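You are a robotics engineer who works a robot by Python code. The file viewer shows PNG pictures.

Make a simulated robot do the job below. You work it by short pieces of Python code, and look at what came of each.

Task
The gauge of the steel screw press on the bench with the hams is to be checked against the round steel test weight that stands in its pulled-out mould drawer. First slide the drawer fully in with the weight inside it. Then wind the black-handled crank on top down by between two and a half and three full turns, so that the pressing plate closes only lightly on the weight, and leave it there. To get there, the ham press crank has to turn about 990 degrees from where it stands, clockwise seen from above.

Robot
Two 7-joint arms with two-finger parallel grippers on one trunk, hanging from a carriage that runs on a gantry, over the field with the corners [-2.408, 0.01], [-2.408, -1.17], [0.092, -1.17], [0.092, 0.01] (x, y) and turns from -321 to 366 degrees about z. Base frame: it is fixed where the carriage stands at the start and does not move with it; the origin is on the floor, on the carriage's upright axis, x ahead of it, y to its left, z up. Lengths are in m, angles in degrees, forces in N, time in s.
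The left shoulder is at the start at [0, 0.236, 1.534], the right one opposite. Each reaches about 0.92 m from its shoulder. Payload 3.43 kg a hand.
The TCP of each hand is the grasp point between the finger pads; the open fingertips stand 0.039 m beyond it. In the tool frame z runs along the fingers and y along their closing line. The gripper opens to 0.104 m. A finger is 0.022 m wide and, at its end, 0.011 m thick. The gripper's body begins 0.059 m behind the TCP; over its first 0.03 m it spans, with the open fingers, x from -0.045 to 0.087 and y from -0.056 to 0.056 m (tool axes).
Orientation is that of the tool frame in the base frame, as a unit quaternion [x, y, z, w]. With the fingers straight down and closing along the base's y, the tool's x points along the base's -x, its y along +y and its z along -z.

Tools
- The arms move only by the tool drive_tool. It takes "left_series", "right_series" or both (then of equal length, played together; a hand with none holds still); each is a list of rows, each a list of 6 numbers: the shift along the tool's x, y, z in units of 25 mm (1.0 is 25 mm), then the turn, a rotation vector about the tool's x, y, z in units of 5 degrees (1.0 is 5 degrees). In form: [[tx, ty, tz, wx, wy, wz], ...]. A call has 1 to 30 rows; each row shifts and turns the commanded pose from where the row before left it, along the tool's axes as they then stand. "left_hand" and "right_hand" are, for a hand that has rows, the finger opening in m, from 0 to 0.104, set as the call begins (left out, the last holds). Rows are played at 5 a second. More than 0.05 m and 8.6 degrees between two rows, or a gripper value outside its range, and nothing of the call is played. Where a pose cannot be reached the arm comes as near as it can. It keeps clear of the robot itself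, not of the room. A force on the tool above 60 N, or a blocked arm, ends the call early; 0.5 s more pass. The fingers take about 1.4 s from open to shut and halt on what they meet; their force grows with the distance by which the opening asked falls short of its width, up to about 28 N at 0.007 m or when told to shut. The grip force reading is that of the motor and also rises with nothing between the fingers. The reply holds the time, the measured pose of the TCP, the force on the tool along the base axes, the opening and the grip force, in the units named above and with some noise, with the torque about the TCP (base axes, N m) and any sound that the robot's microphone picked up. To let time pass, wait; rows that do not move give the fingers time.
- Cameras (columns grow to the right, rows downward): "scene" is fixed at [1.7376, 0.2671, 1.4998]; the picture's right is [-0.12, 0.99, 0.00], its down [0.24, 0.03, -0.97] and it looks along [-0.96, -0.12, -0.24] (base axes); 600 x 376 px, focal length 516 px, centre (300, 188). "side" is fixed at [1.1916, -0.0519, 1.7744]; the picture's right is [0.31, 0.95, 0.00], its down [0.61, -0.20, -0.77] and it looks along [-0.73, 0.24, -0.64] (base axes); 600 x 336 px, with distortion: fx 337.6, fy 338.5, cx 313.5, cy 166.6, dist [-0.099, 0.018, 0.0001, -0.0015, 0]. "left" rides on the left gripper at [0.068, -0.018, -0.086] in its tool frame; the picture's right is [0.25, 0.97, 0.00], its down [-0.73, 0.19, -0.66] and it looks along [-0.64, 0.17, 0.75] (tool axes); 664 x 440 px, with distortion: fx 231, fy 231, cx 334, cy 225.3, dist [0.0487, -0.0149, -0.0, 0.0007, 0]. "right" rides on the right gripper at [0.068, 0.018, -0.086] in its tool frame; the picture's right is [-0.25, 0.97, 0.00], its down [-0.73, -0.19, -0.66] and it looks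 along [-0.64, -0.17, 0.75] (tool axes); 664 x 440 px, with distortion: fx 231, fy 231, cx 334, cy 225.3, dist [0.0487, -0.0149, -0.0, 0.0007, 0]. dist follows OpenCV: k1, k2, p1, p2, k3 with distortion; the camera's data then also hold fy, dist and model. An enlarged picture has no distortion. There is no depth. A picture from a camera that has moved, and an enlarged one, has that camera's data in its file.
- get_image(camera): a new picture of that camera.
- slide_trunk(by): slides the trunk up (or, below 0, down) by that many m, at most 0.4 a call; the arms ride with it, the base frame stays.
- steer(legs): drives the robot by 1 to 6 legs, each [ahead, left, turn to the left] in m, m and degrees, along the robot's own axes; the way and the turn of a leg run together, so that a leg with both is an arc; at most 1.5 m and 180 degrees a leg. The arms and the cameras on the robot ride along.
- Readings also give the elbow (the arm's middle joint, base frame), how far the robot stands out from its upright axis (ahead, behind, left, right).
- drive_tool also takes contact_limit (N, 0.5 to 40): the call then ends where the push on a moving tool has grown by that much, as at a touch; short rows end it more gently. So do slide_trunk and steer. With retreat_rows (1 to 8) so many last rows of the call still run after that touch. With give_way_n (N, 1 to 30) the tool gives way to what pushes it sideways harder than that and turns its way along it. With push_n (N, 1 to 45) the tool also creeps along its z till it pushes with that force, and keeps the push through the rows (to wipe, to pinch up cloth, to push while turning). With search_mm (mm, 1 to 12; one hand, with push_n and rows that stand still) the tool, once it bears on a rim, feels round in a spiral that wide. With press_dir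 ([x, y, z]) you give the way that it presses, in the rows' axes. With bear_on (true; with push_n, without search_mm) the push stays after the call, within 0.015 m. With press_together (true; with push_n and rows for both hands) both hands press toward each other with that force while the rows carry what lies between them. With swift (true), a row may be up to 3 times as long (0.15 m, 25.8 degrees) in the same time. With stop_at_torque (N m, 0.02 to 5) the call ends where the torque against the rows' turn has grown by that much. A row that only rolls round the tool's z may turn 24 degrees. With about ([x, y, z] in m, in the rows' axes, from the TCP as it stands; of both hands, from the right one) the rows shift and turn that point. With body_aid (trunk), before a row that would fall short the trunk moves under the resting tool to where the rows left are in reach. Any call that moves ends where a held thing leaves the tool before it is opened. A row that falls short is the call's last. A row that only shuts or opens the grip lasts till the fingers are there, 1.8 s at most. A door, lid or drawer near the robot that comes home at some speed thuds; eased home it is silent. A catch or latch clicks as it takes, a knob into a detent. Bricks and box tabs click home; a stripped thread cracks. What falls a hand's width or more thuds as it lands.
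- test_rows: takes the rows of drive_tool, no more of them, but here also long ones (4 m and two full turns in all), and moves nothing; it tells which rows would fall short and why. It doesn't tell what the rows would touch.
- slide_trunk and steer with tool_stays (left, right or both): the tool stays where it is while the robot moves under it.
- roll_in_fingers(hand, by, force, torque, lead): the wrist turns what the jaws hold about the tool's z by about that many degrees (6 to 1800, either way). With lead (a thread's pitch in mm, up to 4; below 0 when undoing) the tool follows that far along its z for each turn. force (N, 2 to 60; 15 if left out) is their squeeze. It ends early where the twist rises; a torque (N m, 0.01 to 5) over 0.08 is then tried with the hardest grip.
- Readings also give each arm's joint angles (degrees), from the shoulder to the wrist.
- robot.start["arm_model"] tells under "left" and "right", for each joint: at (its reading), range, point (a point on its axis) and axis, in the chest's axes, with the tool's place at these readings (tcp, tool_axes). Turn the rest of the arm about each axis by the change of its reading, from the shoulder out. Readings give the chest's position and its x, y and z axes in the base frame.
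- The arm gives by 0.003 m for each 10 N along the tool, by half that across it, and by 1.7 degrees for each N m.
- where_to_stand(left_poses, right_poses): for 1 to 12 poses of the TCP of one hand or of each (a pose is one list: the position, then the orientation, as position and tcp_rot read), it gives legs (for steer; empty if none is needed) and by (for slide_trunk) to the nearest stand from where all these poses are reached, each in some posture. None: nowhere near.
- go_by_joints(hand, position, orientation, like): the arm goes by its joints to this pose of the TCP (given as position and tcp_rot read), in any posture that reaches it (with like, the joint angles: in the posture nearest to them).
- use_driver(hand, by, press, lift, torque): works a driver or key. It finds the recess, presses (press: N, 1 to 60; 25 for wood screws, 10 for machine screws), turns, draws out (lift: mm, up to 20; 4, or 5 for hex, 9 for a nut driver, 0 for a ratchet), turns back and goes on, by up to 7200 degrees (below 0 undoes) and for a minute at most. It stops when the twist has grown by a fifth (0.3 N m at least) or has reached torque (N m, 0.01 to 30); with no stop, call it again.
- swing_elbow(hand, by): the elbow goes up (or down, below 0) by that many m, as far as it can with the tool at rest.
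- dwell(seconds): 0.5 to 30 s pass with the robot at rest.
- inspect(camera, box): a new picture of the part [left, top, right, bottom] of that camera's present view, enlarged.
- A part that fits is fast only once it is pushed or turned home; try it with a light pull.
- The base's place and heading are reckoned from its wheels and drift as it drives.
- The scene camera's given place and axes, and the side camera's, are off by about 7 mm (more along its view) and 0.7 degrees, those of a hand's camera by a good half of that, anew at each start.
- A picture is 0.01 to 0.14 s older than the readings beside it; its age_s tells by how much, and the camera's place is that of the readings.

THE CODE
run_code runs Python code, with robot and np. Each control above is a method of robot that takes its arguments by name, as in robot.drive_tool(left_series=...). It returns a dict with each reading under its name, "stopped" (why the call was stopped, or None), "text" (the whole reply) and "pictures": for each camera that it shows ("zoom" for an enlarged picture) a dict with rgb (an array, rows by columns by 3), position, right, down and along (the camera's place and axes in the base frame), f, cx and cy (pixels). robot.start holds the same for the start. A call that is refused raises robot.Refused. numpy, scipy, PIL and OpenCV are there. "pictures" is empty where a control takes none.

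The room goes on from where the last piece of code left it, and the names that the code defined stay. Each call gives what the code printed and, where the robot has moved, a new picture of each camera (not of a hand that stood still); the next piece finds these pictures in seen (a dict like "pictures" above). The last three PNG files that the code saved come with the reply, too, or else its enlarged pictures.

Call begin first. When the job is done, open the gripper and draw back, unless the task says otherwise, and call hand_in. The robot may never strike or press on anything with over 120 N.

Request:
begin()

```text
The code runs in /workdir/runs/start0.
t: 0.0
left_position: [0.4661, 0.3077, 0.9994]
left_tcp_rot: [0.0, 1.0, 0.0, 0.0]
left_wrist_force: [0.1, 0.2, 0.1]
left_ft_torque: [-0.02, 0.0, 0.0]
left_grip_width: 0.1041
left_finger_force: 0.0
left_joint angles: [8.9, 11.5, -3.0, 86.2, 141.2, 116.2, 132.3]
left_elbow: [0.0908, 0.2476, 1.222]
right_position: [0.6549, -0.084, 1.5091]
right_tcp_rot: [0.0, 1.0, 0.001, -0.001]
right_wrist_force: [-0.1, 0.7, 0.3]
right_ft_torque: [-0.01, 0.0, 0.01]
right_grip_width: 0.104
right_finger_force: 0.0
right_joint angles: [-13.0, 105.0, -26.4, 39.3, 105.8, 163.9, 118.9]
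right_elbow: [0.3141, -0.1658, 1.5818]
trunk travel left (down, up): [-0.547, 0.093]
robot x, y, heading: [-0.0016, -0.003, 0.1]
stands out: [0.717, 0.094, 0.374, 0.321]
chest position: [0.0006, -0.0004, 1.5341]
chest axes: [[1.0, 0.0, 0.0], [0.0, 1.0, 0.0], [0.0, 0.0, 1.0]]
at 0 s; pictures: scene, right, left, side
```

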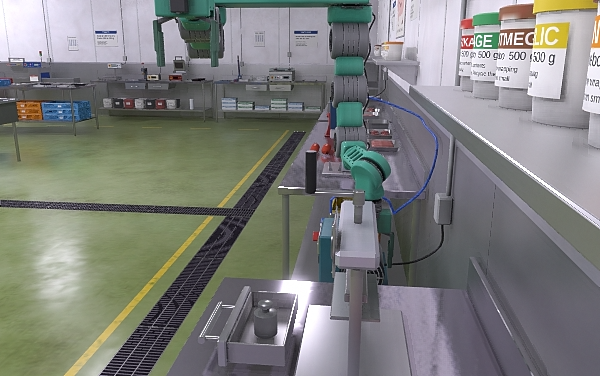

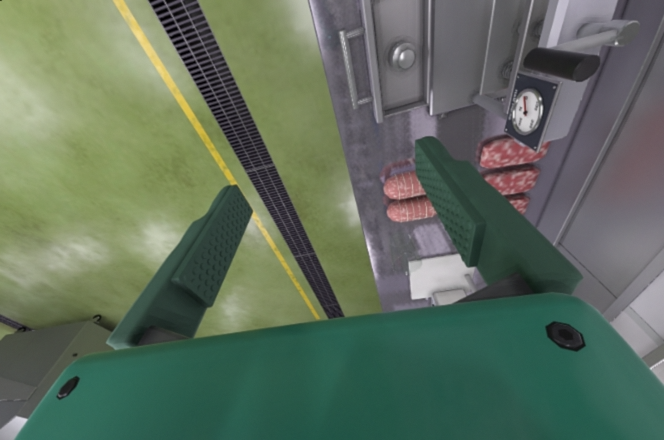

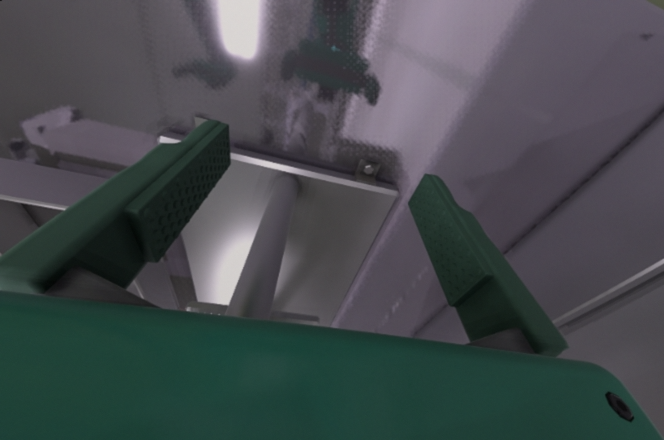

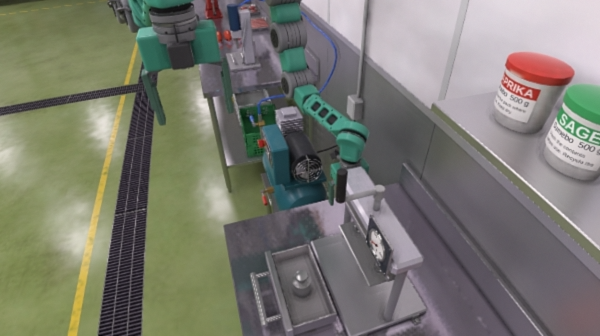

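```python
import json
print(robot.start.keys())
print(robot.start['arm_model'])
for k,v in robot.start['pictures'].items():
    print(k,{a:(b if a!='rgb' else b.shape) for a,b in v.items()})
r1=robot.inspect(camera='scene',box=[180,130,440,376])
r2=robot.inspect(camera='side',box=[230,150,450,336])
r3=robot.inspect(camera='right',box=[320,0,664,230])
for r in (r1,r2,r3):
    print(r['text']); print({a:(b if a!='rgb' else b.shape) for a,b in r['pictures']['zoom'].items()})
```

```text
dict_keys(['stopped', 'text', 't', 'left_position', 'left_tcp_rot', 'left_wrist_force', 'left_ft_torque', 'left_grip_width', 'left_finger_force', 'left_joint angles', 'left_elbow', 'right_position', 'right_tcp_rot', 'right_wrist_force', 'right_ft_torque', 'right_grip_width', 'right_finger_force', 'right_joint angles', 'right_elbow', 'trunk travel left (down, up)', 'robot x, y, heading', 'stands out', 'chest position', 'chest axes', 'pictures', 'arm_model'])
{'left': {'at': [8.86, 11.5, -3.03, 86.22, 141.23, 116.24, 132.34], 'range': [[-107.0, 107.0], [-66.0, 124.0], [-26.0, 95.0], [2.0, 147.0], [-164.0, 164.0], [-164.0, 164.0], [-172.0, 172.0]], 'point': [[0.0, 0.2359, 0.1028], [0.0, 0.2359, 0.0], [0.0318, 0.2409, -0.1584], [0.092, 0.2503, -0.3128], [0.2137, 0.2692, -0.3404], [0.4659, 0.3086, -0.3194], [0.466, 0.3085, -0.3894]], 'axis': [[0.0, 0.0, 1.0], [0.1541, -0.9881, 0.0], [0.1541, -0.9881, 0.0], [0.1541, -0.9881, 0.0], [-0.9847, -0.1536, -0.0818], [-0.6404, 0.5834, 0.4995], [-0.0005, 0.0006, 1.0]], 'slides': [False, False, False, False, False, False, False], 'tcp': [0.466, 0.3084, -0.5339], 'tool_axes': [[-1.0, -0.0002, -0.0005], [-0.0002, 1.0, -0.0005], [0.0005, -0.0006, -1.0]]}, 'right': {'at': [-13.04, 105.02, -26.36, 39.32, 105.82, 163.86, 118.86], 'range': [[-107.0, 107.0], [-66.0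, 124.0], [-26.0, 95.0], [2.0, 147.0], [-164.0, 164.0], [-164.0, 164.0], [-172.0, 172.0]], 'point': [[0.0, -0.2359, 0.1028], [0.0, -0.2359, 0.0], [0.1521, -0.2007, 0.0419], [0.3138, -0.1632, 0.0469], [0.4346, -0.1352, 0.0703], [0.6549, -0.0842, 0.1905], [0.6549, -0.0842, 0.1205]], 'axis': [[0.0, 0.0, -1.0], [0.2256, -0.9742, 0.0], [0.2256, -0.9742, 0.0], [0.2256, -0.9742, 0.0], [0.8603, 0.1993, 0.4692], [0.7579, 0.4178, -0.501], [-0.001, -0.0003, -1.0]], 'slides': [False, False, False, False, False, False, False], 'tcp': [0.6547, -0.0843, -0.024], 'tool_axes': [[-1.0, 0.0, 0.001], [0.0, 1.0, -0.0003], [-0.001, -0.0003, -1.0]]}}
scene {'position': array([1.7376, 0.2671, 1.4998]), 'right': array([-0.1191,  0.9929,  0.    ]), 'down': array([ 0.2425,  0.0291, -0.9697]), 'along': array([-0.9628, -0.1155, -0.2443]), 'f': 516.5, 'cx': 300.0, 'cy': 188.0, 'age_s': 0.054, 'rgb': (376, 600, 3)}
right {'position': array([ 0.587 , -0.0677,  1.5975]), 'right': array([2.536e-01, 9.673e-01, 3.000e-04]), 'down': array([ 0.73  , -0.1916,  0.6561]), 'along': array([ 0.6347, -0.1661, -0.7546]), 'f': 231.0, 'cx': 334.0, 'cy': 225.3, 'fy': 231.0, 'dist': array([ 0.0487, -0.0149, -0.    ,  0.0007,  0.    ]), 'model': 'radial', 'age_s': 0.052, 'rgb': (440, 664, 3)}
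left {'position': array([0.3974, 0.2902, 1.0862]), 'right': array([-2.536e-01,  9.674e-01,  9.000e-04]), 'down': array([0.7295, 0.1906, 0.657 ]), 'along': array([ 0.6353,  0.1673, -0.7539]), 'f': 231.0, 'cx': 334.0, 'cy': 225.3, 'fy': 231.0, 'dist': array([ 0.0487, -0.0149, -0.    ,  0.0007,  0.    ]), 'model': 'radial', 'age_s': 0.042, 'rgb': (440, 664, 3)}
side {'position': array([ 1.1916, -0.0519,  1.7744]), 'right': array([0.3122, 0.95  , 0.    ]), 'down': array([ 0.6116, -0.201 , -0.7652]), 'along': array([-0.727 ,  0.2389, -0.6438]), 'f': 337.6, 'cx': 313.5, 'cy': 166.6, 'fy': 338.5, 'dist': array([-0.099 ,  0.018 ,  0.0001, -0.0015,  0.    ]), 'model': 'radial', 'age_s': 0.052, 'rgb': (336, 600, 3)}
1.53 times; it has an f, cx and cy of its own
{'position': array([1.7376, 0.2671, 1.4998]), 'right': array([-0.1191,  0.9929,  0.    ]), 'down': array([ 0.2425,  0.0291, -0.9697]), 'along': array([-0.9628, -0.1155, -0.2443]), 'f': 789.5, 'cx': 284.7, 'cy': 88.7, 'age_s': 0.054, 'rgb': (376, 600, 3)}
1.72 times; it has an f, cx and cy of its own
{'position': array([ 1.1916, -0.0519,  1.7744]), 'right': array([0.3122, 0.95  , 0.    ]), 'down': array([ 0.6116, -0.201 , -0.7652]), 'along': array([-0.727 ,  0.2389, -0.6438]), 'f': 579.9, 'cx': 251.1, 'cy': 28.9, 'age_s': 0.052, 'rgb': (332, 600, 3)}
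1.95 times; it has an f, cx and cy of its own
{'position': array([ 0.587 , -0.0677,  1.5975]), 'right': array([2.536e-01, 9.673e-01, 3.000e-04]), 'down': array([ 0.73  , -0.1916,  0.6561]), 'along': array([ 0.6347, -0.1661, -0.7546]), 'f': 450.6, 'cx': 30.0, 'cy': 431.3, 'age_s': 0.052, 'rgb': (441, 664, 3)}
at 0 s; pictures: 002_zoom.png, 003_zoom.png, 004_zoom.png
```

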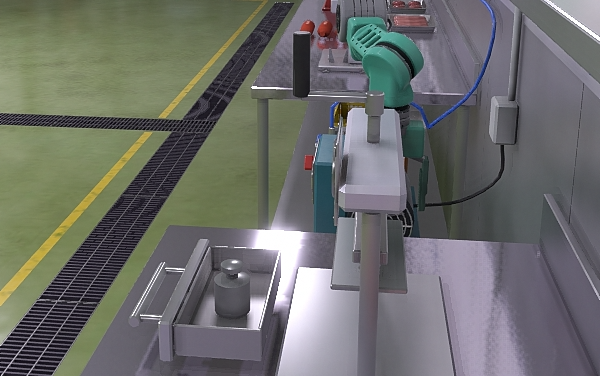

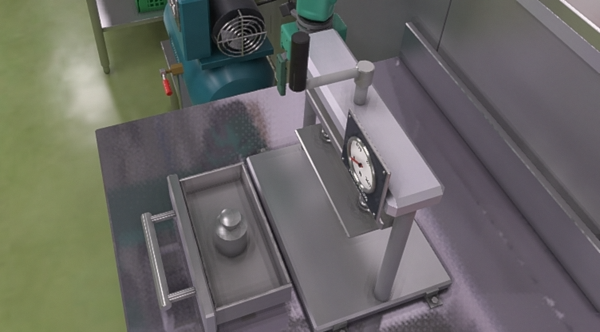

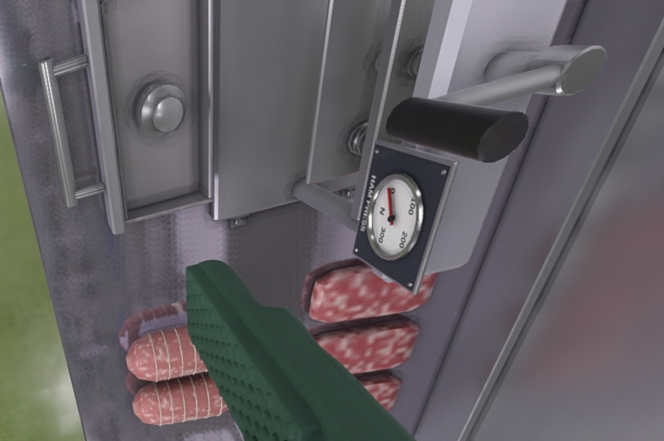

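```python
import cv2
from PIL import Image
from scipy.spatial.transform import Rotation as Rot
np.set_printoptions(precision=4,suppress=True,linewidth=160)
def ray(p,uv):
    u,v=uv
    if 'dist' in p:
        K=np.array([[p['f'],0,p['cx']],[0,p.get('fy',p['f']),p['cy']],[0,0,1]])
        x,y=cv2.undistortPoints(np.array([[[u,v]]],float),K,np.array(p['dist']))[0,0]
    else:
        x=(u-p['cx'])/p['f'];y=(v-p['cy'])/p['f']
    d=np.array(p['along'])+x*np.array(p['right'])+y*np.array(p['down'])
    return np.array(p['position']),d/np.linalg.norm(d)
def proj(p,X):
    d=np.array(X)-p['position']
    c=np.array([d@p['right'],d@p['down'],d@p['along']])
    if 'dist' in p:
        K=np.array([[p['f'],0,p['cx']],[0,p.get('fy',p['f']),p['cy']],[0,0,1]])
        return cv2.projectPoints(c[None],np.zeros(3),np.zeros(3),K,np.array(p['dist']))[0][0,0]
    return np.array([p['cx']+p['f']*c[0]/c[2],p['cy']+p['f']*c[1]/c[2]])
def tri(obs):
    A=np.zeros((3,3));b=np.zeros(3);rs=[]
    for p,uv in obs:
        o,d=ray(p,uv);M=np.eye(3)-np.outer(d,d);A+=M;b+=M@o;rs.append((o,M))
    X=np.linalg.solve(A,b)
    return X,np.array([np.linalg.norm(M@(X-o)) for o,M in rs])
def onz(p,uv,z):
    o,d=ray(p,uv);return o+d*(z-o[2])/d[2]
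Z1,Z2,Z3=[r['pictures']['zoom'] for r in (r1,r2,r3)]
pts={'handle top':[(302,33),(300,36),(503,136)],
'hub top':[(375,94),(366,66),(583,69)],
'weight top':[(232,265),(230,217),(168,113)],
'drawer handle far(-x)':[(163,264),(146,215),(47,62)],
'drawer handle near(+x)':[(134,321),(166,307),(70,230)],
}
for k,v in pts.items():
    print(k,*tri(list(zip((Z1,Z2,Z3),v))))
print(robot.start['text'])
```

```text
handle top [0.6934 0.1697 1.31  ] [0.0052 0.0058 0.0037]
hub top [0.694  0.2701 1.2294] [0.0052 0.0062 0.0038]
weight top [0.6942 0.0699 0.9631] [0.0065 0.0074 0.0048]
drawer handle far(-x) [ 0.6172 -0.0552  0.9175] [0.0084 0.009  0.0063]
drawer handle near(+x) [ 0.7952 -0.0559  0.9287] [0.0034 0.0079 0.0089]
t: 0.0
left_position: [0.4661, 0.3077, 0.9994]
left_tcp_rot: [0.0, 1.0, 0.0, 0.0]
left_wrist_force: [0.1, 0.2, 0.1]
left_ft_torque: [-0.02, 0.0, 0.0]
left_grip_width: 0.1041
left_finger_force: 0.0
left_joint angles: [8.9, 11.5, -3.0, 86.2, 141.2, 116.2, 132.3]
left_elbow: [0.0908, 0.2476, 1.222]
right_position: [0.6549, -0.084, 1.5091]
right_tcp_rot: [0.0, 1.0, 0.001, -0.001]
right_wrist_force: [-0.1, 0.7, 0.3]
right_ft_torque: [-0.01, 0.0, 0.01]
right_grip_width: 0.104
right_finger_force: 0.0
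right_joint angles: [-13.0, 105.0, -26.4, 39.3, 105.8, 163.9, 118.9]
right_elbow: [0.3141, -0.1658, 1.5818]
trunk travel left (down, up): [-0.547, 0.093]
robot x, y, heading: [-0.0016, -0.003, 0.1]
stands out: [0.717, 0.094, 0.374, 0.321]
chest position: [0.0006, -0.0004, 1.5341]
chest axes: [[1.0, 0.0, 0.0], [0.0, 1.0, 0.0], [0.0, 0.0, 1.0]]
at 0 s; pictures: none, as the robot has not moved
```

```python
S0=robot.start['pictures']
print('shelf corner',*tri([(S0['scene'],(410,87)),(S0['side'],(433,103))]))
def save(p,name,s=2):
    im=Image.fromarray(p['rgb']);im=im.resize((im.width*s,im.height*s),Image.LANCZOS);im.save(name)
a=robot.inspect(camera='scene',box=[270,140,400,240])['pictures']['zoom']
b=robot.inspect(camera='scene',box=[190,270,400,376])['pictures']['zoom']
c=robot.inspect(camera='side',box=[310,150,430,290])['pictures']['zoom']
save(a,'a.png');save(b,'b.png');save(c,'c.png')
```

```text
shelf corner [0.7088 0.357  1.4457] [0.0003 0.0003]
at 0 s; pictures: a.png, b.png, c.png
```

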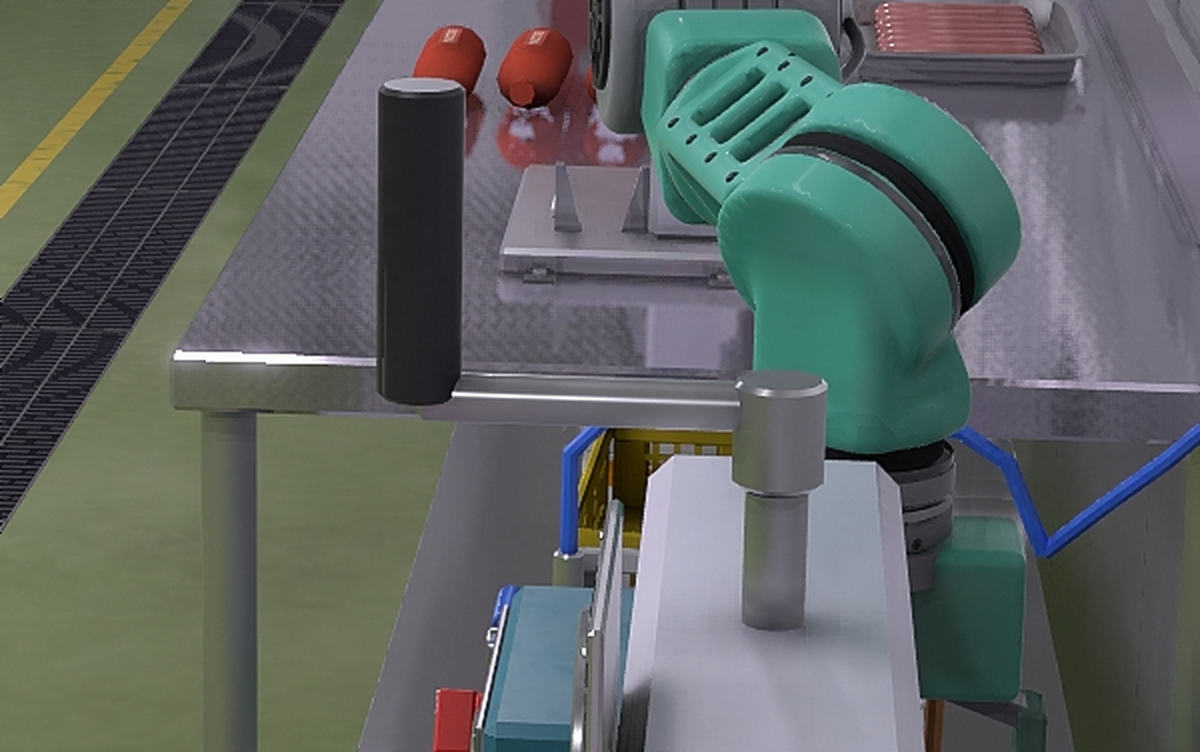

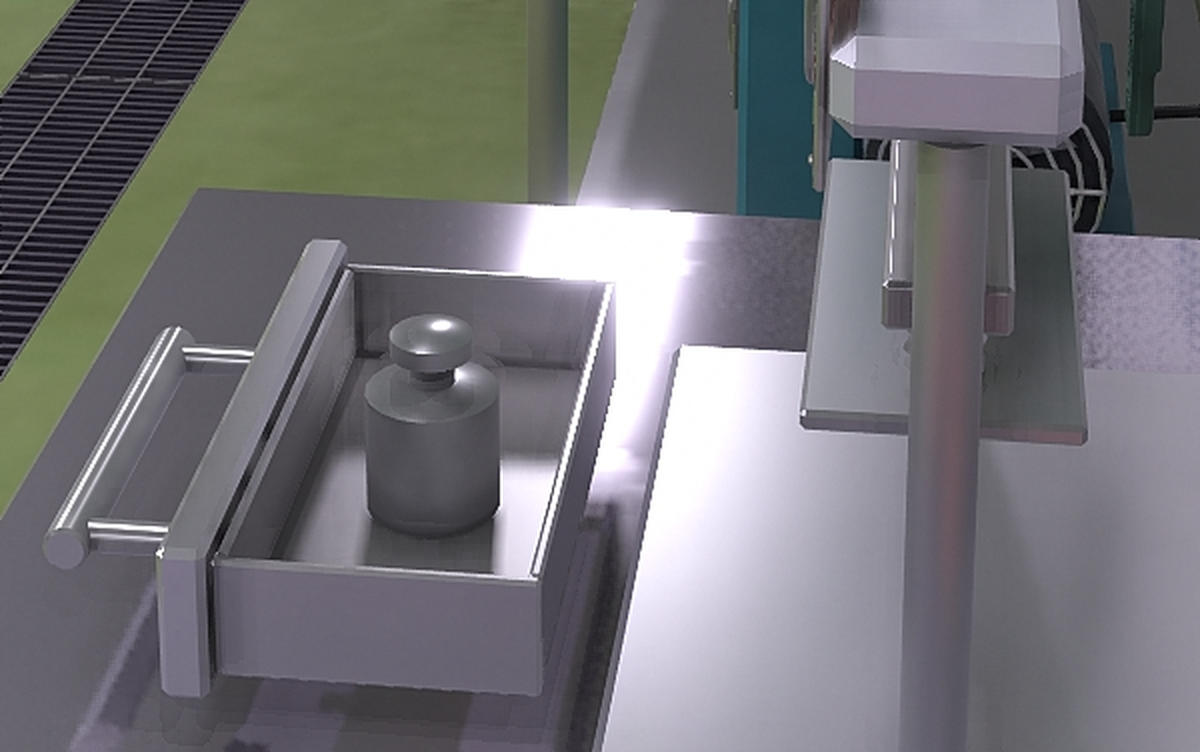

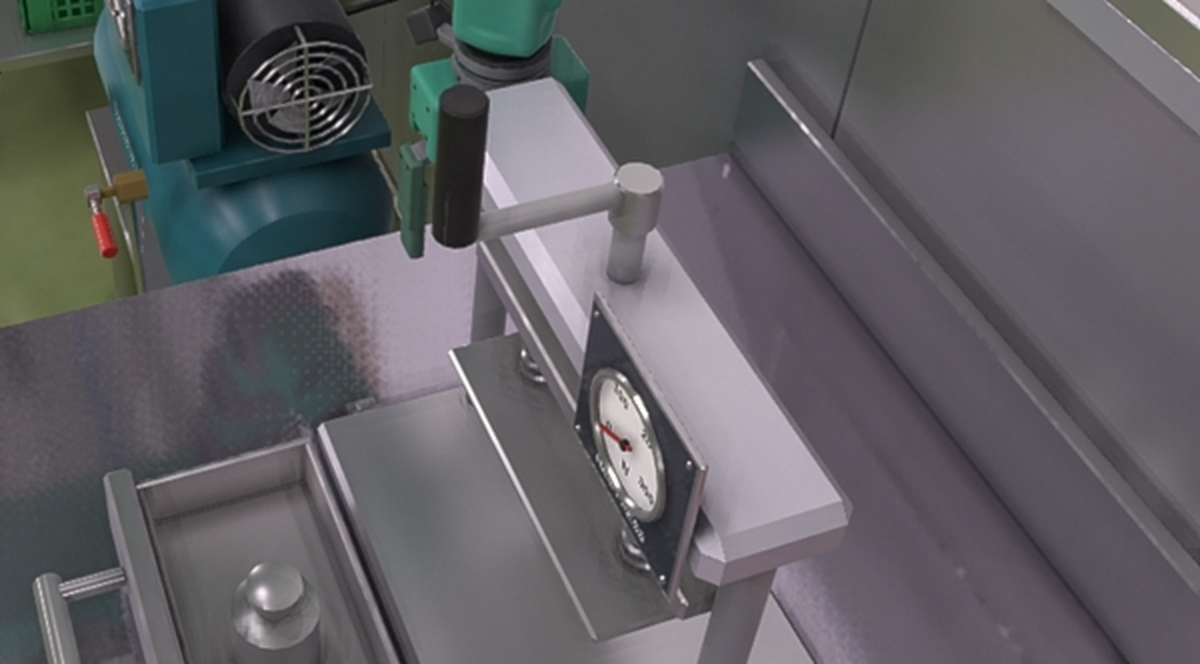

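```python
def h(u,v): return (u/2,v/2)
print('beam far end front top',*tri([(a,h(672,457)),(c,h(483,92))]))
print('beam far end back top',*tri([(a,h(876,462)),(c,h(555,77))]))
print('beam near end front top',*tri([(b,h(858,38)),(c,h(727,558))]))
print('beam near end back top',*tri([(b,h(1058,45)),(c,h(842,503))]))
print('plate near front',*tri([(b,h(803,410)),(c,h(598,638))]))
print('plate far front',*tri([(b,h(833,159)),(c,h(450,350))]))
print('base far front',*tri([(b,h(680,347)),(c,h(322,424))]))
print('drawer far back top',*tri([(b,h(613,283)),(c,h(307,441))]))
print('front panel far top',*tri([(b,h(327,241)),(c,h(118,472))]))
print('bench corner',*tri([(b,h(198,188)),(Z2,(96,130))]))
print('gauge top far',*tri([(a,h(618,502)),(c,h(597,294))]))
print('handle top',*tri([(a,h(421,87)),(c,h(463,101))]))
print('hub top',*tri([(a,h(781,383)),(c,h(639,181))]))
print('shaft base',*tri([(a,h(773,620)),(c,h(625,270))]))
AM=robot.start['arm_model']
def fk(side,q,full=False):
    m=AM[side];T=np.eye(4);P=[];A=[]
    for i in range(7):
        ax=np.array(m['axis'][i]);ax=ax/np.linalg.norm(ax);p=np.array(m['point'][i])
        P.append(T[:3,:3]@p+T[:3,3]);A.append(T[:3,:3]@ax)
        R=Rot.from_rotvec(ax*np.radians(q[i]-m['at'][i])).as_matrix()
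        Ti=np.eye(4);Ti[:3,:3]=R;Ti[:3,3]=p-R@p;T=T@Ti
    pos=T[:3,:3]@np.array(m['tcp'])+T[:3,3];R=T[:3,:3]@np.array(m['tool_axes']).T
    return (pos,R,np.array(P),np.array(A)) if full else (pos,R)
print(fk('left',AM['left']['at']))
```

```text
beam far end front top [0.5695 0.2389 1.1815] [0.0089 0.0089]
beam far end back top [0.556  0.2965 1.1737] [0.0018 0.0018]
beam near end front top [0.8743 0.2358 1.168 ] [0.0007 0.0007]
beam near end back top [0.8651 0.2989 1.1661] [0.0023 0.0023]
plate near front [0.8142 0.2195 1.0095] [0.0032 0.0032]
plate far front [0.6076 0.2176 1.0127] [0.0017 0.0017]
base far front [0.5528 0.1501 0.8969] [0.0026 0.0026]
drawer far back top [0.5995 0.1256 0.9481] [0.0018 0.0018]
front panel far top [0.5936 0.003  0.9584] [0.0035 0.0035]
bench corner [ 0.3887 -0.1115  0.886 ] [0.0026 0.0026]
gauge top far [0.7527 0.2248 1.2148] [0.0016 0.0016]
handle top [0.7096 0.1677 1.3166] [0.0014 0.0014]
hub top [0.7088 0.2662 1.2371] [0.0013 0.0013]
shaft base [0.7076 0.2671 1.17  ] [0.0027 0.0027]
(array([ 0.466 ,  0.3084, -0.5339]), array([[-1.    , -0.0002,  0.0005],
       [-0.0002,  1.    , -0.0006],
       [-0.0005, -0.0005, -1.    ]]))
at 0 s; pictures: none, as the robot has not moved
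```

```python
from scipy.optimize import least_squares
def Rtool(az,tilt,roll=0):
    # tool z at azimuth az, tilted down by tilt; tool x (camera) on top for roll=0
    az,t=np.radians(az),np.radians(tilt)
    z=np.array([np.cos(az)*np.cos(t),np.sin(az)*np.cos(t),-np.sin(t)])
    x=np.array([np.cos(az)*np.sin(t),np.sin(az)*np.sin(t),np.cos(t)])
    R=np.c_[x,np.cross(z,x),z]
    return R@Rot.from_euler('z',roll,degrees=True).as_matrix()
def ik(side,pos,R,q0,stance):
    sx,sy,sh,sz=stance
    Rc=Rot.from_euler('z',sh,degrees=True).as_matrix()
    p=Rc.T@(np.array(pos)-[sx,sy,sz]);Rr=Rc.T@R
    rg=np.array(AM[side]['range'])
    q0=np.clip(q0,rg[:,0]+.1,rg[:,1]-.1)
    def f(q):
        a_,b_=fk(side,q)
        return np.r_[(a_-p)*100,Rot.from_matrix(b_@Rr.T).as_rotvec()*30,(q-q0)*1e-4]
    s=least_squares(f,q0,bounds=(rg[:,0],rg[:,1]),max_nfev=60)
    return s.x,np.linalg.norm(s.fun[:6])
C=np.array([0.703,0.268,1.29])
import time
t0=time.time()
for side,st in [('right',(0.09,0.0,30,1.45)),('right',(0.09,0,20,1.45)),('left',(0.05,-0.2,-20,1.45)),('left',(0.09,-0.25,0,1.45))]:
  for seed in ([0,40,20,60,90,90,0],[0,40,20,60,-90,-90,0],[0,40,20,60,-90,90,0],[0,40,20,60,90,-90,0]):
    q=np.array(seed,float);Q=[];E=[]
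    for th in range(-90,-451,-45):
        P=C+0.1*np.array([np.cos(np.radians(th)),np.sin(np.radians(th)),0])
        q,e=ik(side,P,Rtool(80,15),q,st);Q.append(q);E.append(e)
    Q=np.array(Q);print(side,st,round(max(E),3),Q.min(0).round(),Q.max(0).round())
print(time.time()-t0)
```

```text
right (0.09, 0.0, 30, 1.45) 18.06 [-23.  26. -13.  92. 164.  76. -65.] [ -2.  48. -13. 131. 164. 117. -35.]
right (0.09, 0.0, 30, 1.45) 0.0 [ -11.   -6.   20.   49. -153.   64.  -81.] [  10.   39.   38.   91. -139.   88.  -59.]
right (0.09, 0.0, 30, 1.45) 0.0 [ -11.    2.    9.   57. -154.   66.  -79.] [  10.   43.   22.  101. -140.   89.  -58.]
right (0.09, 0.0, 30, 1.45) 0.0 [-11. -16.  31.  39.  65. -86. 138.] [ 10.  35.  56.  79.  86. -62. 156.]
right (0.09, 0, 20, 1.45) 19.187 [-32.  31. -13.  82. 164.  71. -63.] [-13.  53. -13. 123. 164. 113. -32.]
right (0.09, 0, 20, 1.45) 0.0 [ -20.    3.    9.   37. -151.   62.  -86.] [  -0.   54.   34.   84. -134.   86.  -62.]
right (0.09, 0, 20, 1.45) 0.0 [ -20.   16.   -5.   47. -153.   63.  -85.] [  -0.   60.    9.  100. -136.   87.  -61.]
right (0.09, 0, 20, 1.45) 0.0 [-20.  -7.  19.  28.  67. -84. 129.] [ -1.  52.  54.  70.  87. -60. 153.]
left (0.05, -0.2, -20, 1.45) 0.0 [14.  2.  9. 53. 67. 91. 19.] [ 35.  45.  24.  99.  89. 115.  40.]
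left (0.05, -0.2, -20, 1.45) 0.0 [  14.   -4.   17.   47.  -42. -115.  -99.] [ 35.  42.  35.  93. -36. -90. -77.]
left (0.05, -0.2, -20, 1.45) 0.0 [14. 10. -2. 60. 67. 91. 17.] [ 35.  50.   9. 108.  89. 115.  39.]
left (0.05, -0.2, -20, 1.45) 0.0 [  14.  -24.   40.   25.  -44. -113.  -93.] [ 35.  36.  72.  66. -38. -86. -73.]
left (0.09, -0.25, 0, 1.45) 0.0 [-2. 10.  1. 35. 72. 85. 23.] [ 17.  62.  23.  90.  90. 109.  51.]
left (0.09, -0.25, 0, 1.45) 0.0 [  -2.    4.    7.   30.  -46. -109.  -99.] [ 17.  60.  34.  83. -37. -84. -74.]
left (0.09, -0.25, 0, 1.45) 0.0 [-2. 11. -1. 36. 72. 85. 22.] [ 17.  62.  20.  92.  91. 109.  51.]
left (0.09, -0.25, 0, 1.45) 0.0 [  -2.   -0.   11.   26.  -46. -108.  -97.] [ 17.  59.  43.  77. -38. -84. -74.]
30.880181789398193
at 0 s; pictures: none, as the robot has not moved
```

```python
state=dict(robot.start)
def upd(r):
    global state
    for k,v in r.items():
        if k not in('pictures',): state[k]=v
    return r
def pose(side):
    return np.array(state[side+'_position'],float),Rot.from_quat(state[side+'_tcp_rot']).as_matrix()
def rows_for(p0,R0,wps):
    rows=[];p,R=p0,R0
    for (p1,R1) in wps:
        rows.append(list(np.r_[R.T@(p1-p)/0.025,np.degrees(Rot.from_matrix(R.T@R1).as_rotvec())/5]))
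        p,R=p1,R1
    return [[float(x) for x in r] for r in rows]
def line(p0,R0,p1,R1,step=0.02,astep=4):
    rv=Rot.from_matrix(R0.T@R1).as_rotvec()
    n=int(max(1,np.ceil(np.linalg.norm(p1-p0)/step),np.ceil(np.degrees(np.linalg.norm(rv))/astep)))
    return [(p0+(p1-p0)*i/n,R0@Rot.from_rotvec(rv*i/n).as_matrix()) for i in range(1,n+1)]
def brief(side):
    print('t',state['t'],side,np.array(state[side+'_position']),np.array(state[side+'_tcp_rot']),'F',state[side+'_wrist_force'],'T',state[side+'_ft_torque'],'w',state[side+'_grip_width'],state[side+'_finger_force'],'q',state[side+'_joint angles'],'stop',state['stopped'])
def move(side,p1=None,R1=None,step=0.02,astep=4,hand=None,test=False,**kw):
    p0,R0=pose(side)
    p1=p0 if p1 is None else np.array(p1,float);R1=R0 if R1 is None else R1
    rows=rows_for(p0,R0,line(p0,R0,p1,R1,step,astep))
    if test:
        r=robot.test_rows(**{side+'_series':rows[:30]});print(len(rows),r['text']);return r
    for i in range(0,len(rows),30):
        args={side+'_series':rows[i:i+30]};args.update(kw)
        if hand is not None: args[side+'_hand']=hand
        r=upd(robot.drive_tool(**args))
        if r['stopped']: print(r['text']);break
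    brief(side);return r
r=move('left',[0.39,0.29,1.01],step=0.015)
print(r['text'])
r=move('left',[0.39,0.25,1.22])
```

```text
t 1.6 left [0.3899 0.2913 1.0101] [0.    1.    0.    0.001] F [0.0, -0.4, -1.0] T [0.03, 0.0, -0.01] w 0.1041 0.0 q [8.0, -3.8, -0.4, 102.4, 138.4, 121.3, 130.4] stop None
t: 1.6
left_position: [0.3899, 0.2913, 1.0101]
left_tcp_rot: [0.0, 1.0, 0.0, 0.001]
left_wrist_force: [0.0, -0.4, -1.0]
left_ft_torque: [0.03, 0.0, -0.01]
left_grip_width: 0.1041
left_finger_force: 0.0
left_joint angles: [8.0, -3.8, -0.4, 102.4, 138.4, 121.3, 130.4]
left_elbow: [0.016, 0.2353, 1.2097]
right_position: [0.6548, -0.084, 1.5091]
right_tcp_rot: [0.0, 1.0, 0.001, -0.001]
right_wrist_force: [1.1, -0.9, 0.4]
right_ft_torque: [0.0, -0.01, 0.02]
right_grip_width: 0.104
right_finger_force: 0.2
right_joint angles: [-13.0, 105.0, -26.4, 39.3, 105.8, 163.9, 118.9]
right_elbow: [0.3141, -0.1658, 1.5818]
left joints allow a turn about the tool's z of: [300.0, -40.0]
trunk travel left (down, up): [-0.547, 0.093]
robot x, y, heading: [-0.0016, -0.003, 0.1]
stands out: [0.717, 0.094, 0.356, 0.321]
chest position: [0.0006, -0.0004, 1.5341]
chest axes: [[1.0, 0.0, 0.0], [0.0, 1.0, 0.0], [0.0, 0.0, 1.0]]
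t 4.2 left [0.3902 0.25   1.2219] [0. 1. 0. 0.] F [-0.1, -0.2, 0.6] T [0.02, -0.04, 0.01] w 0.1041 0.1 q [2.0, -32.2, 69.3, 81.2, 104.7, 165.0, 102.7] stop None
at 4 s; pictures: scene, left, side
```

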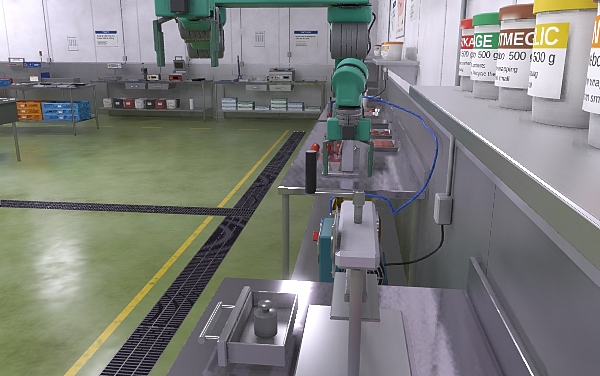

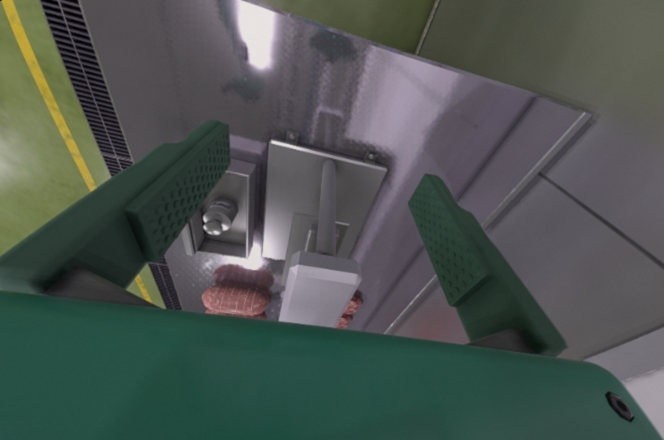

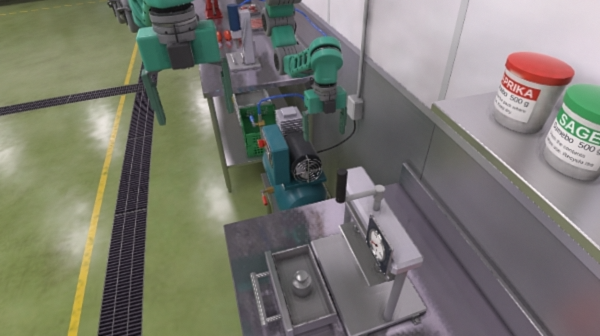

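```python
r=upd(robot.steer(legs=[[0,-0.22,0],[0.07,0,-22]]))
print(r['text'])
```

```text
t: 7.2
left_position: [0.5235, -0.1424, 1.2213]
left_tcp_rot: [0.189, 0.982, 0.0, 0.0]
left_wrist_force: [0.3, 0.4, 0.1]
left_ft_torque: [0.0, -0.01, 0.01]
left_grip_width: 0.1041
left_finger_force: 0.1
left_joint angles: [2.0, -32.2, 69.3, 81.1, 104.8, 165.0, 102.8]
left_elbow: [0.1957, -0.0245, 1.2878]
right_position: [0.6442, -0.5511, 1.5096]
right_tcp_rot: [0.188, 0.982, 0.001, -0.001]
right_wrist_force: [-0.1, -0.3, -0.7]
right_ft_torque: [0.01, -0.01, -0.01]
right_grip_width: 0.104
right_finger_force: 0.1
right_joint angles: [-13.0, 105.0, -26.4, 39.4, 105.8, 163.9, 118.9]
right_elbow: [0.301, -0.4992, 1.5826]
trunk travel left (down, up): [-0.547, 0.093]
robot x, y, heading: [0.0669, -0.2295, -21.5]
stands out: [0.717, 0.161, 0.315, 0.321]
chest position: [0.068, -0.2308, 1.533]
chest axes: [[0.9282, -0.3721, 0.0], [0.3721, 0.9282, -0.0001], [0.0, 0.0001, 1.0]]
at 7 s; pictures: scene, right, left, side
```

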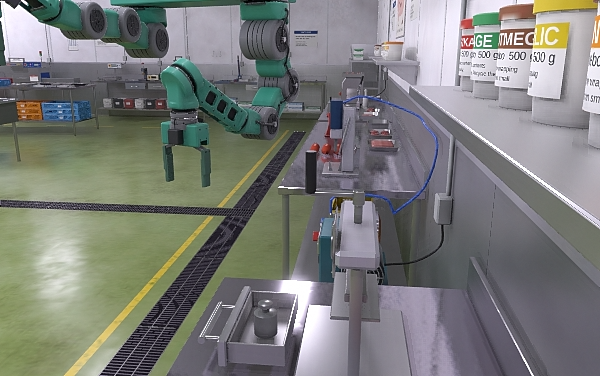

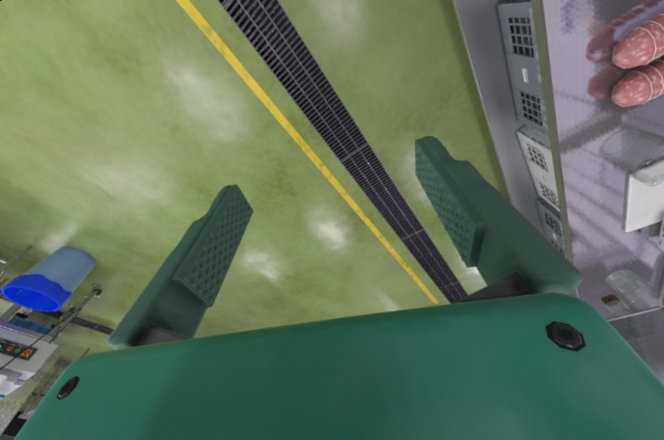

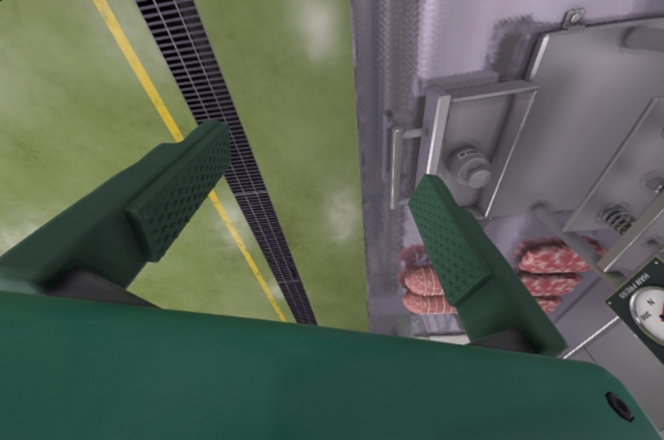

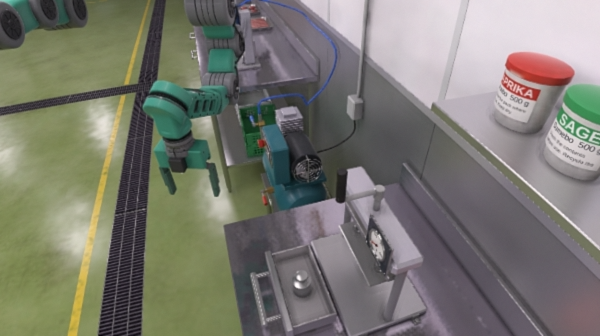

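```python
views=[]
def snap(cam,box=None):
    if box is None: p=robot.get_image(camera=cam)['pictures'][cam]
    else: p=robot.inspect(camera=cam,box=box)['pictures']['zoom']
    return p
def Rd(a):
    a=np.radians(a);return np.c_[[-1,0,0],[0,np.cos(a),np.sin(a)],[0,np.sin(a),-np.cos(a)]]
r=upd(robot.slide_trunk(by=-0.13));brief('left');print(state['chest position'])
V1=snap('left',[360,40,560,240]);save(V1,'v1.png')
move('left',[0.66,-0.13,1.06],Rd(35),test=True)
```

```text
t 9.4 left [ 0.5233 -0.1428  1.0928] [0.19  0.982 0.    0.001] F [0.7, 0.0, 0.5] T [-0.03, 0.01, -0.02] w 0.1041 0.0 q [1.9, -31.7, 68.2, 82.0, 104.7, 165.1, 102.8] stop None
[0.0676, -0.2291, 1.4053]
11 every row is in reach
at 9 s; pictures: scene, right, left, side, v1.png
```

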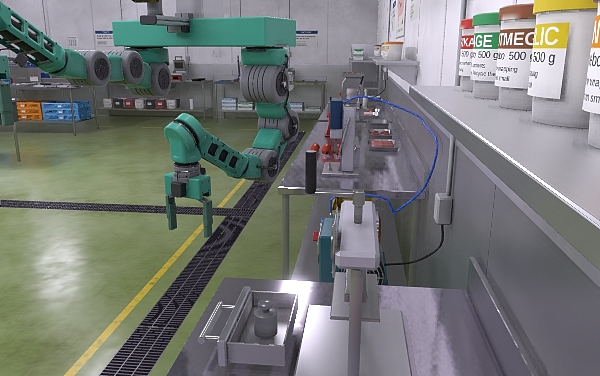

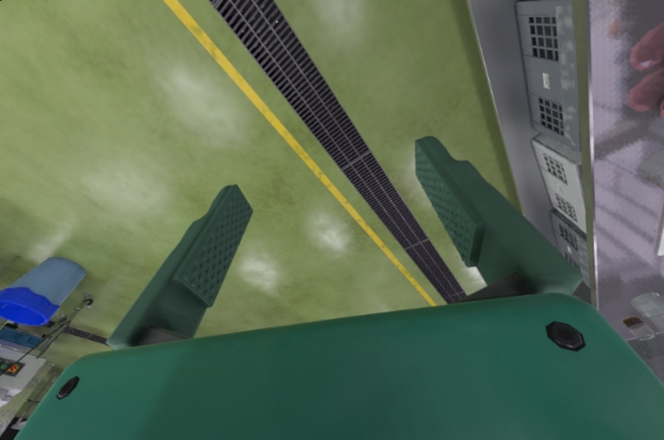

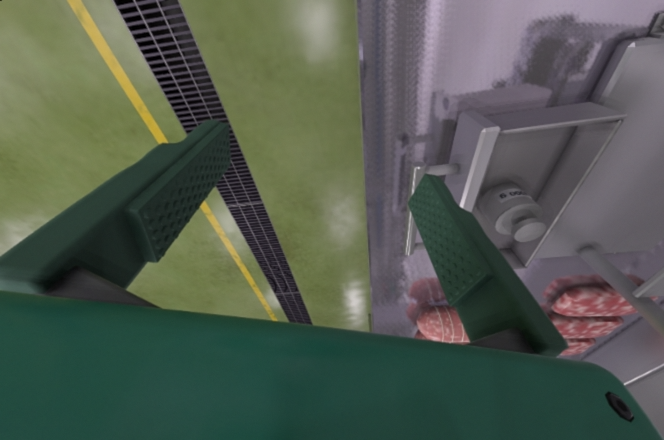

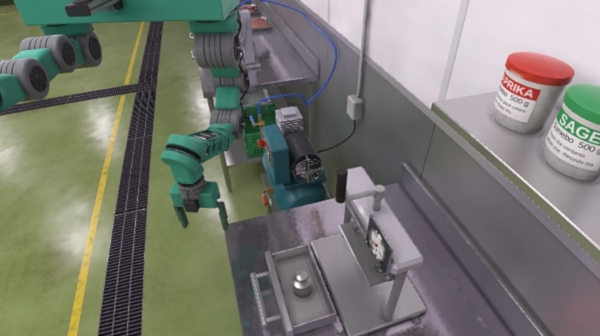

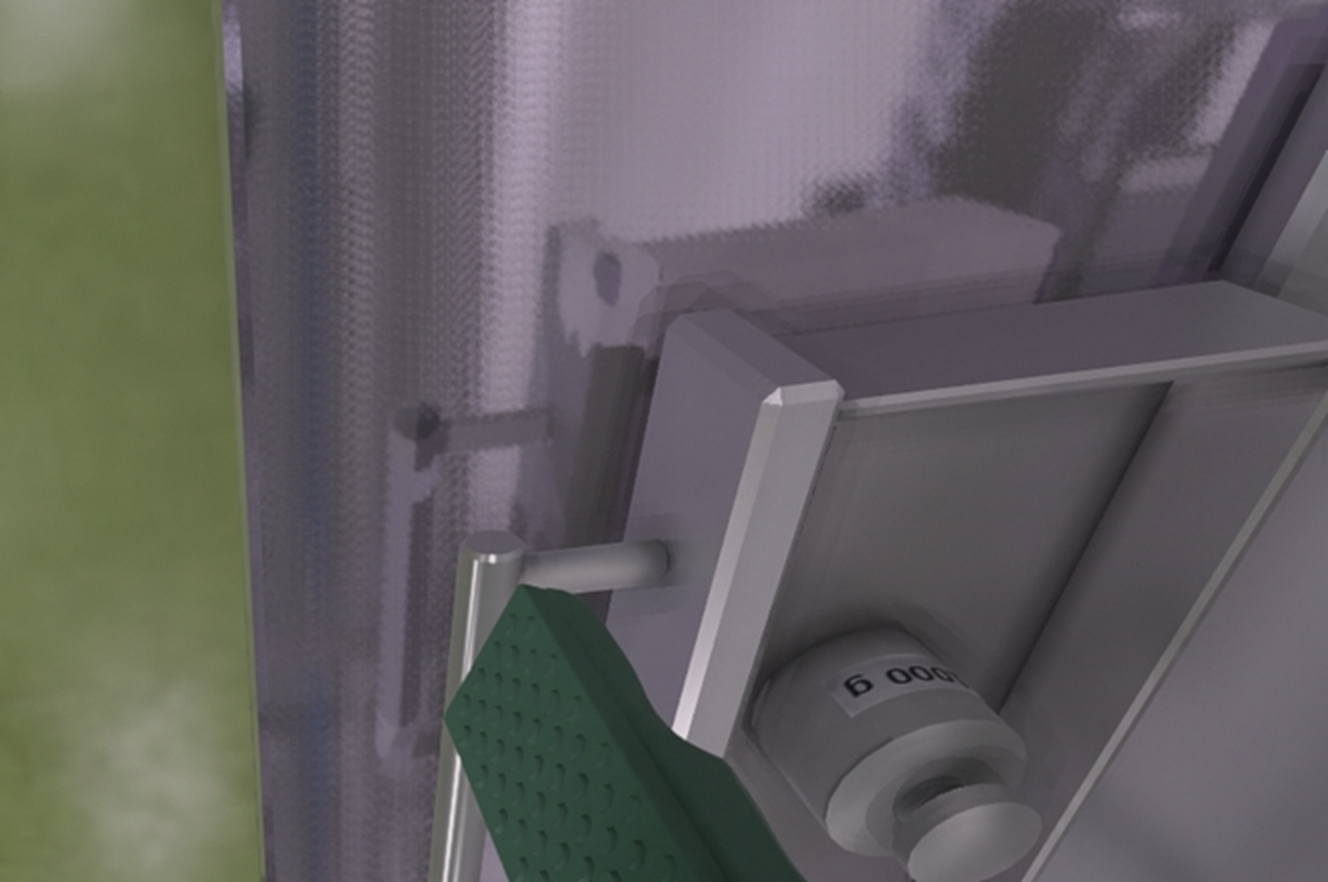

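```python
move('left',[0.66,-0.13,1.06],Rd(35))
V2=snap('left',[170,60,470,300]);save(V2,'v2.png')
move('left',[0.70,-0.105,1.01],Rd(35))
V3=snap('left',[170,20,470,300]);save(V3,'v3.png')
```

```text
t 12.1 left [ 0.6603 -0.1317  1.0585] [-0.001  0.953  0.303 -0.002] F [0.7, -0.4, -0.1] T [0.03, 0.02, 0.01] w 0.1041 0.1 q [-4.0, 8.7, 51.3, 40.1, 84.6, 149.2, 134.7] stop None
t 13.3 left [ 0.7007 -0.1047  1.0095] [ 0.001  0.955  0.297 -0.001] F [0.0, 0.2, -0.2] T [0.02, -0.01, 0.02] w 0.1041 0.1 q [0.3, 19.7, 34.6, 39.8, 97.2, 133.9, 146.0] stop None
at 13 s; pictures: scene, left, side, v2.png, v3.png
```

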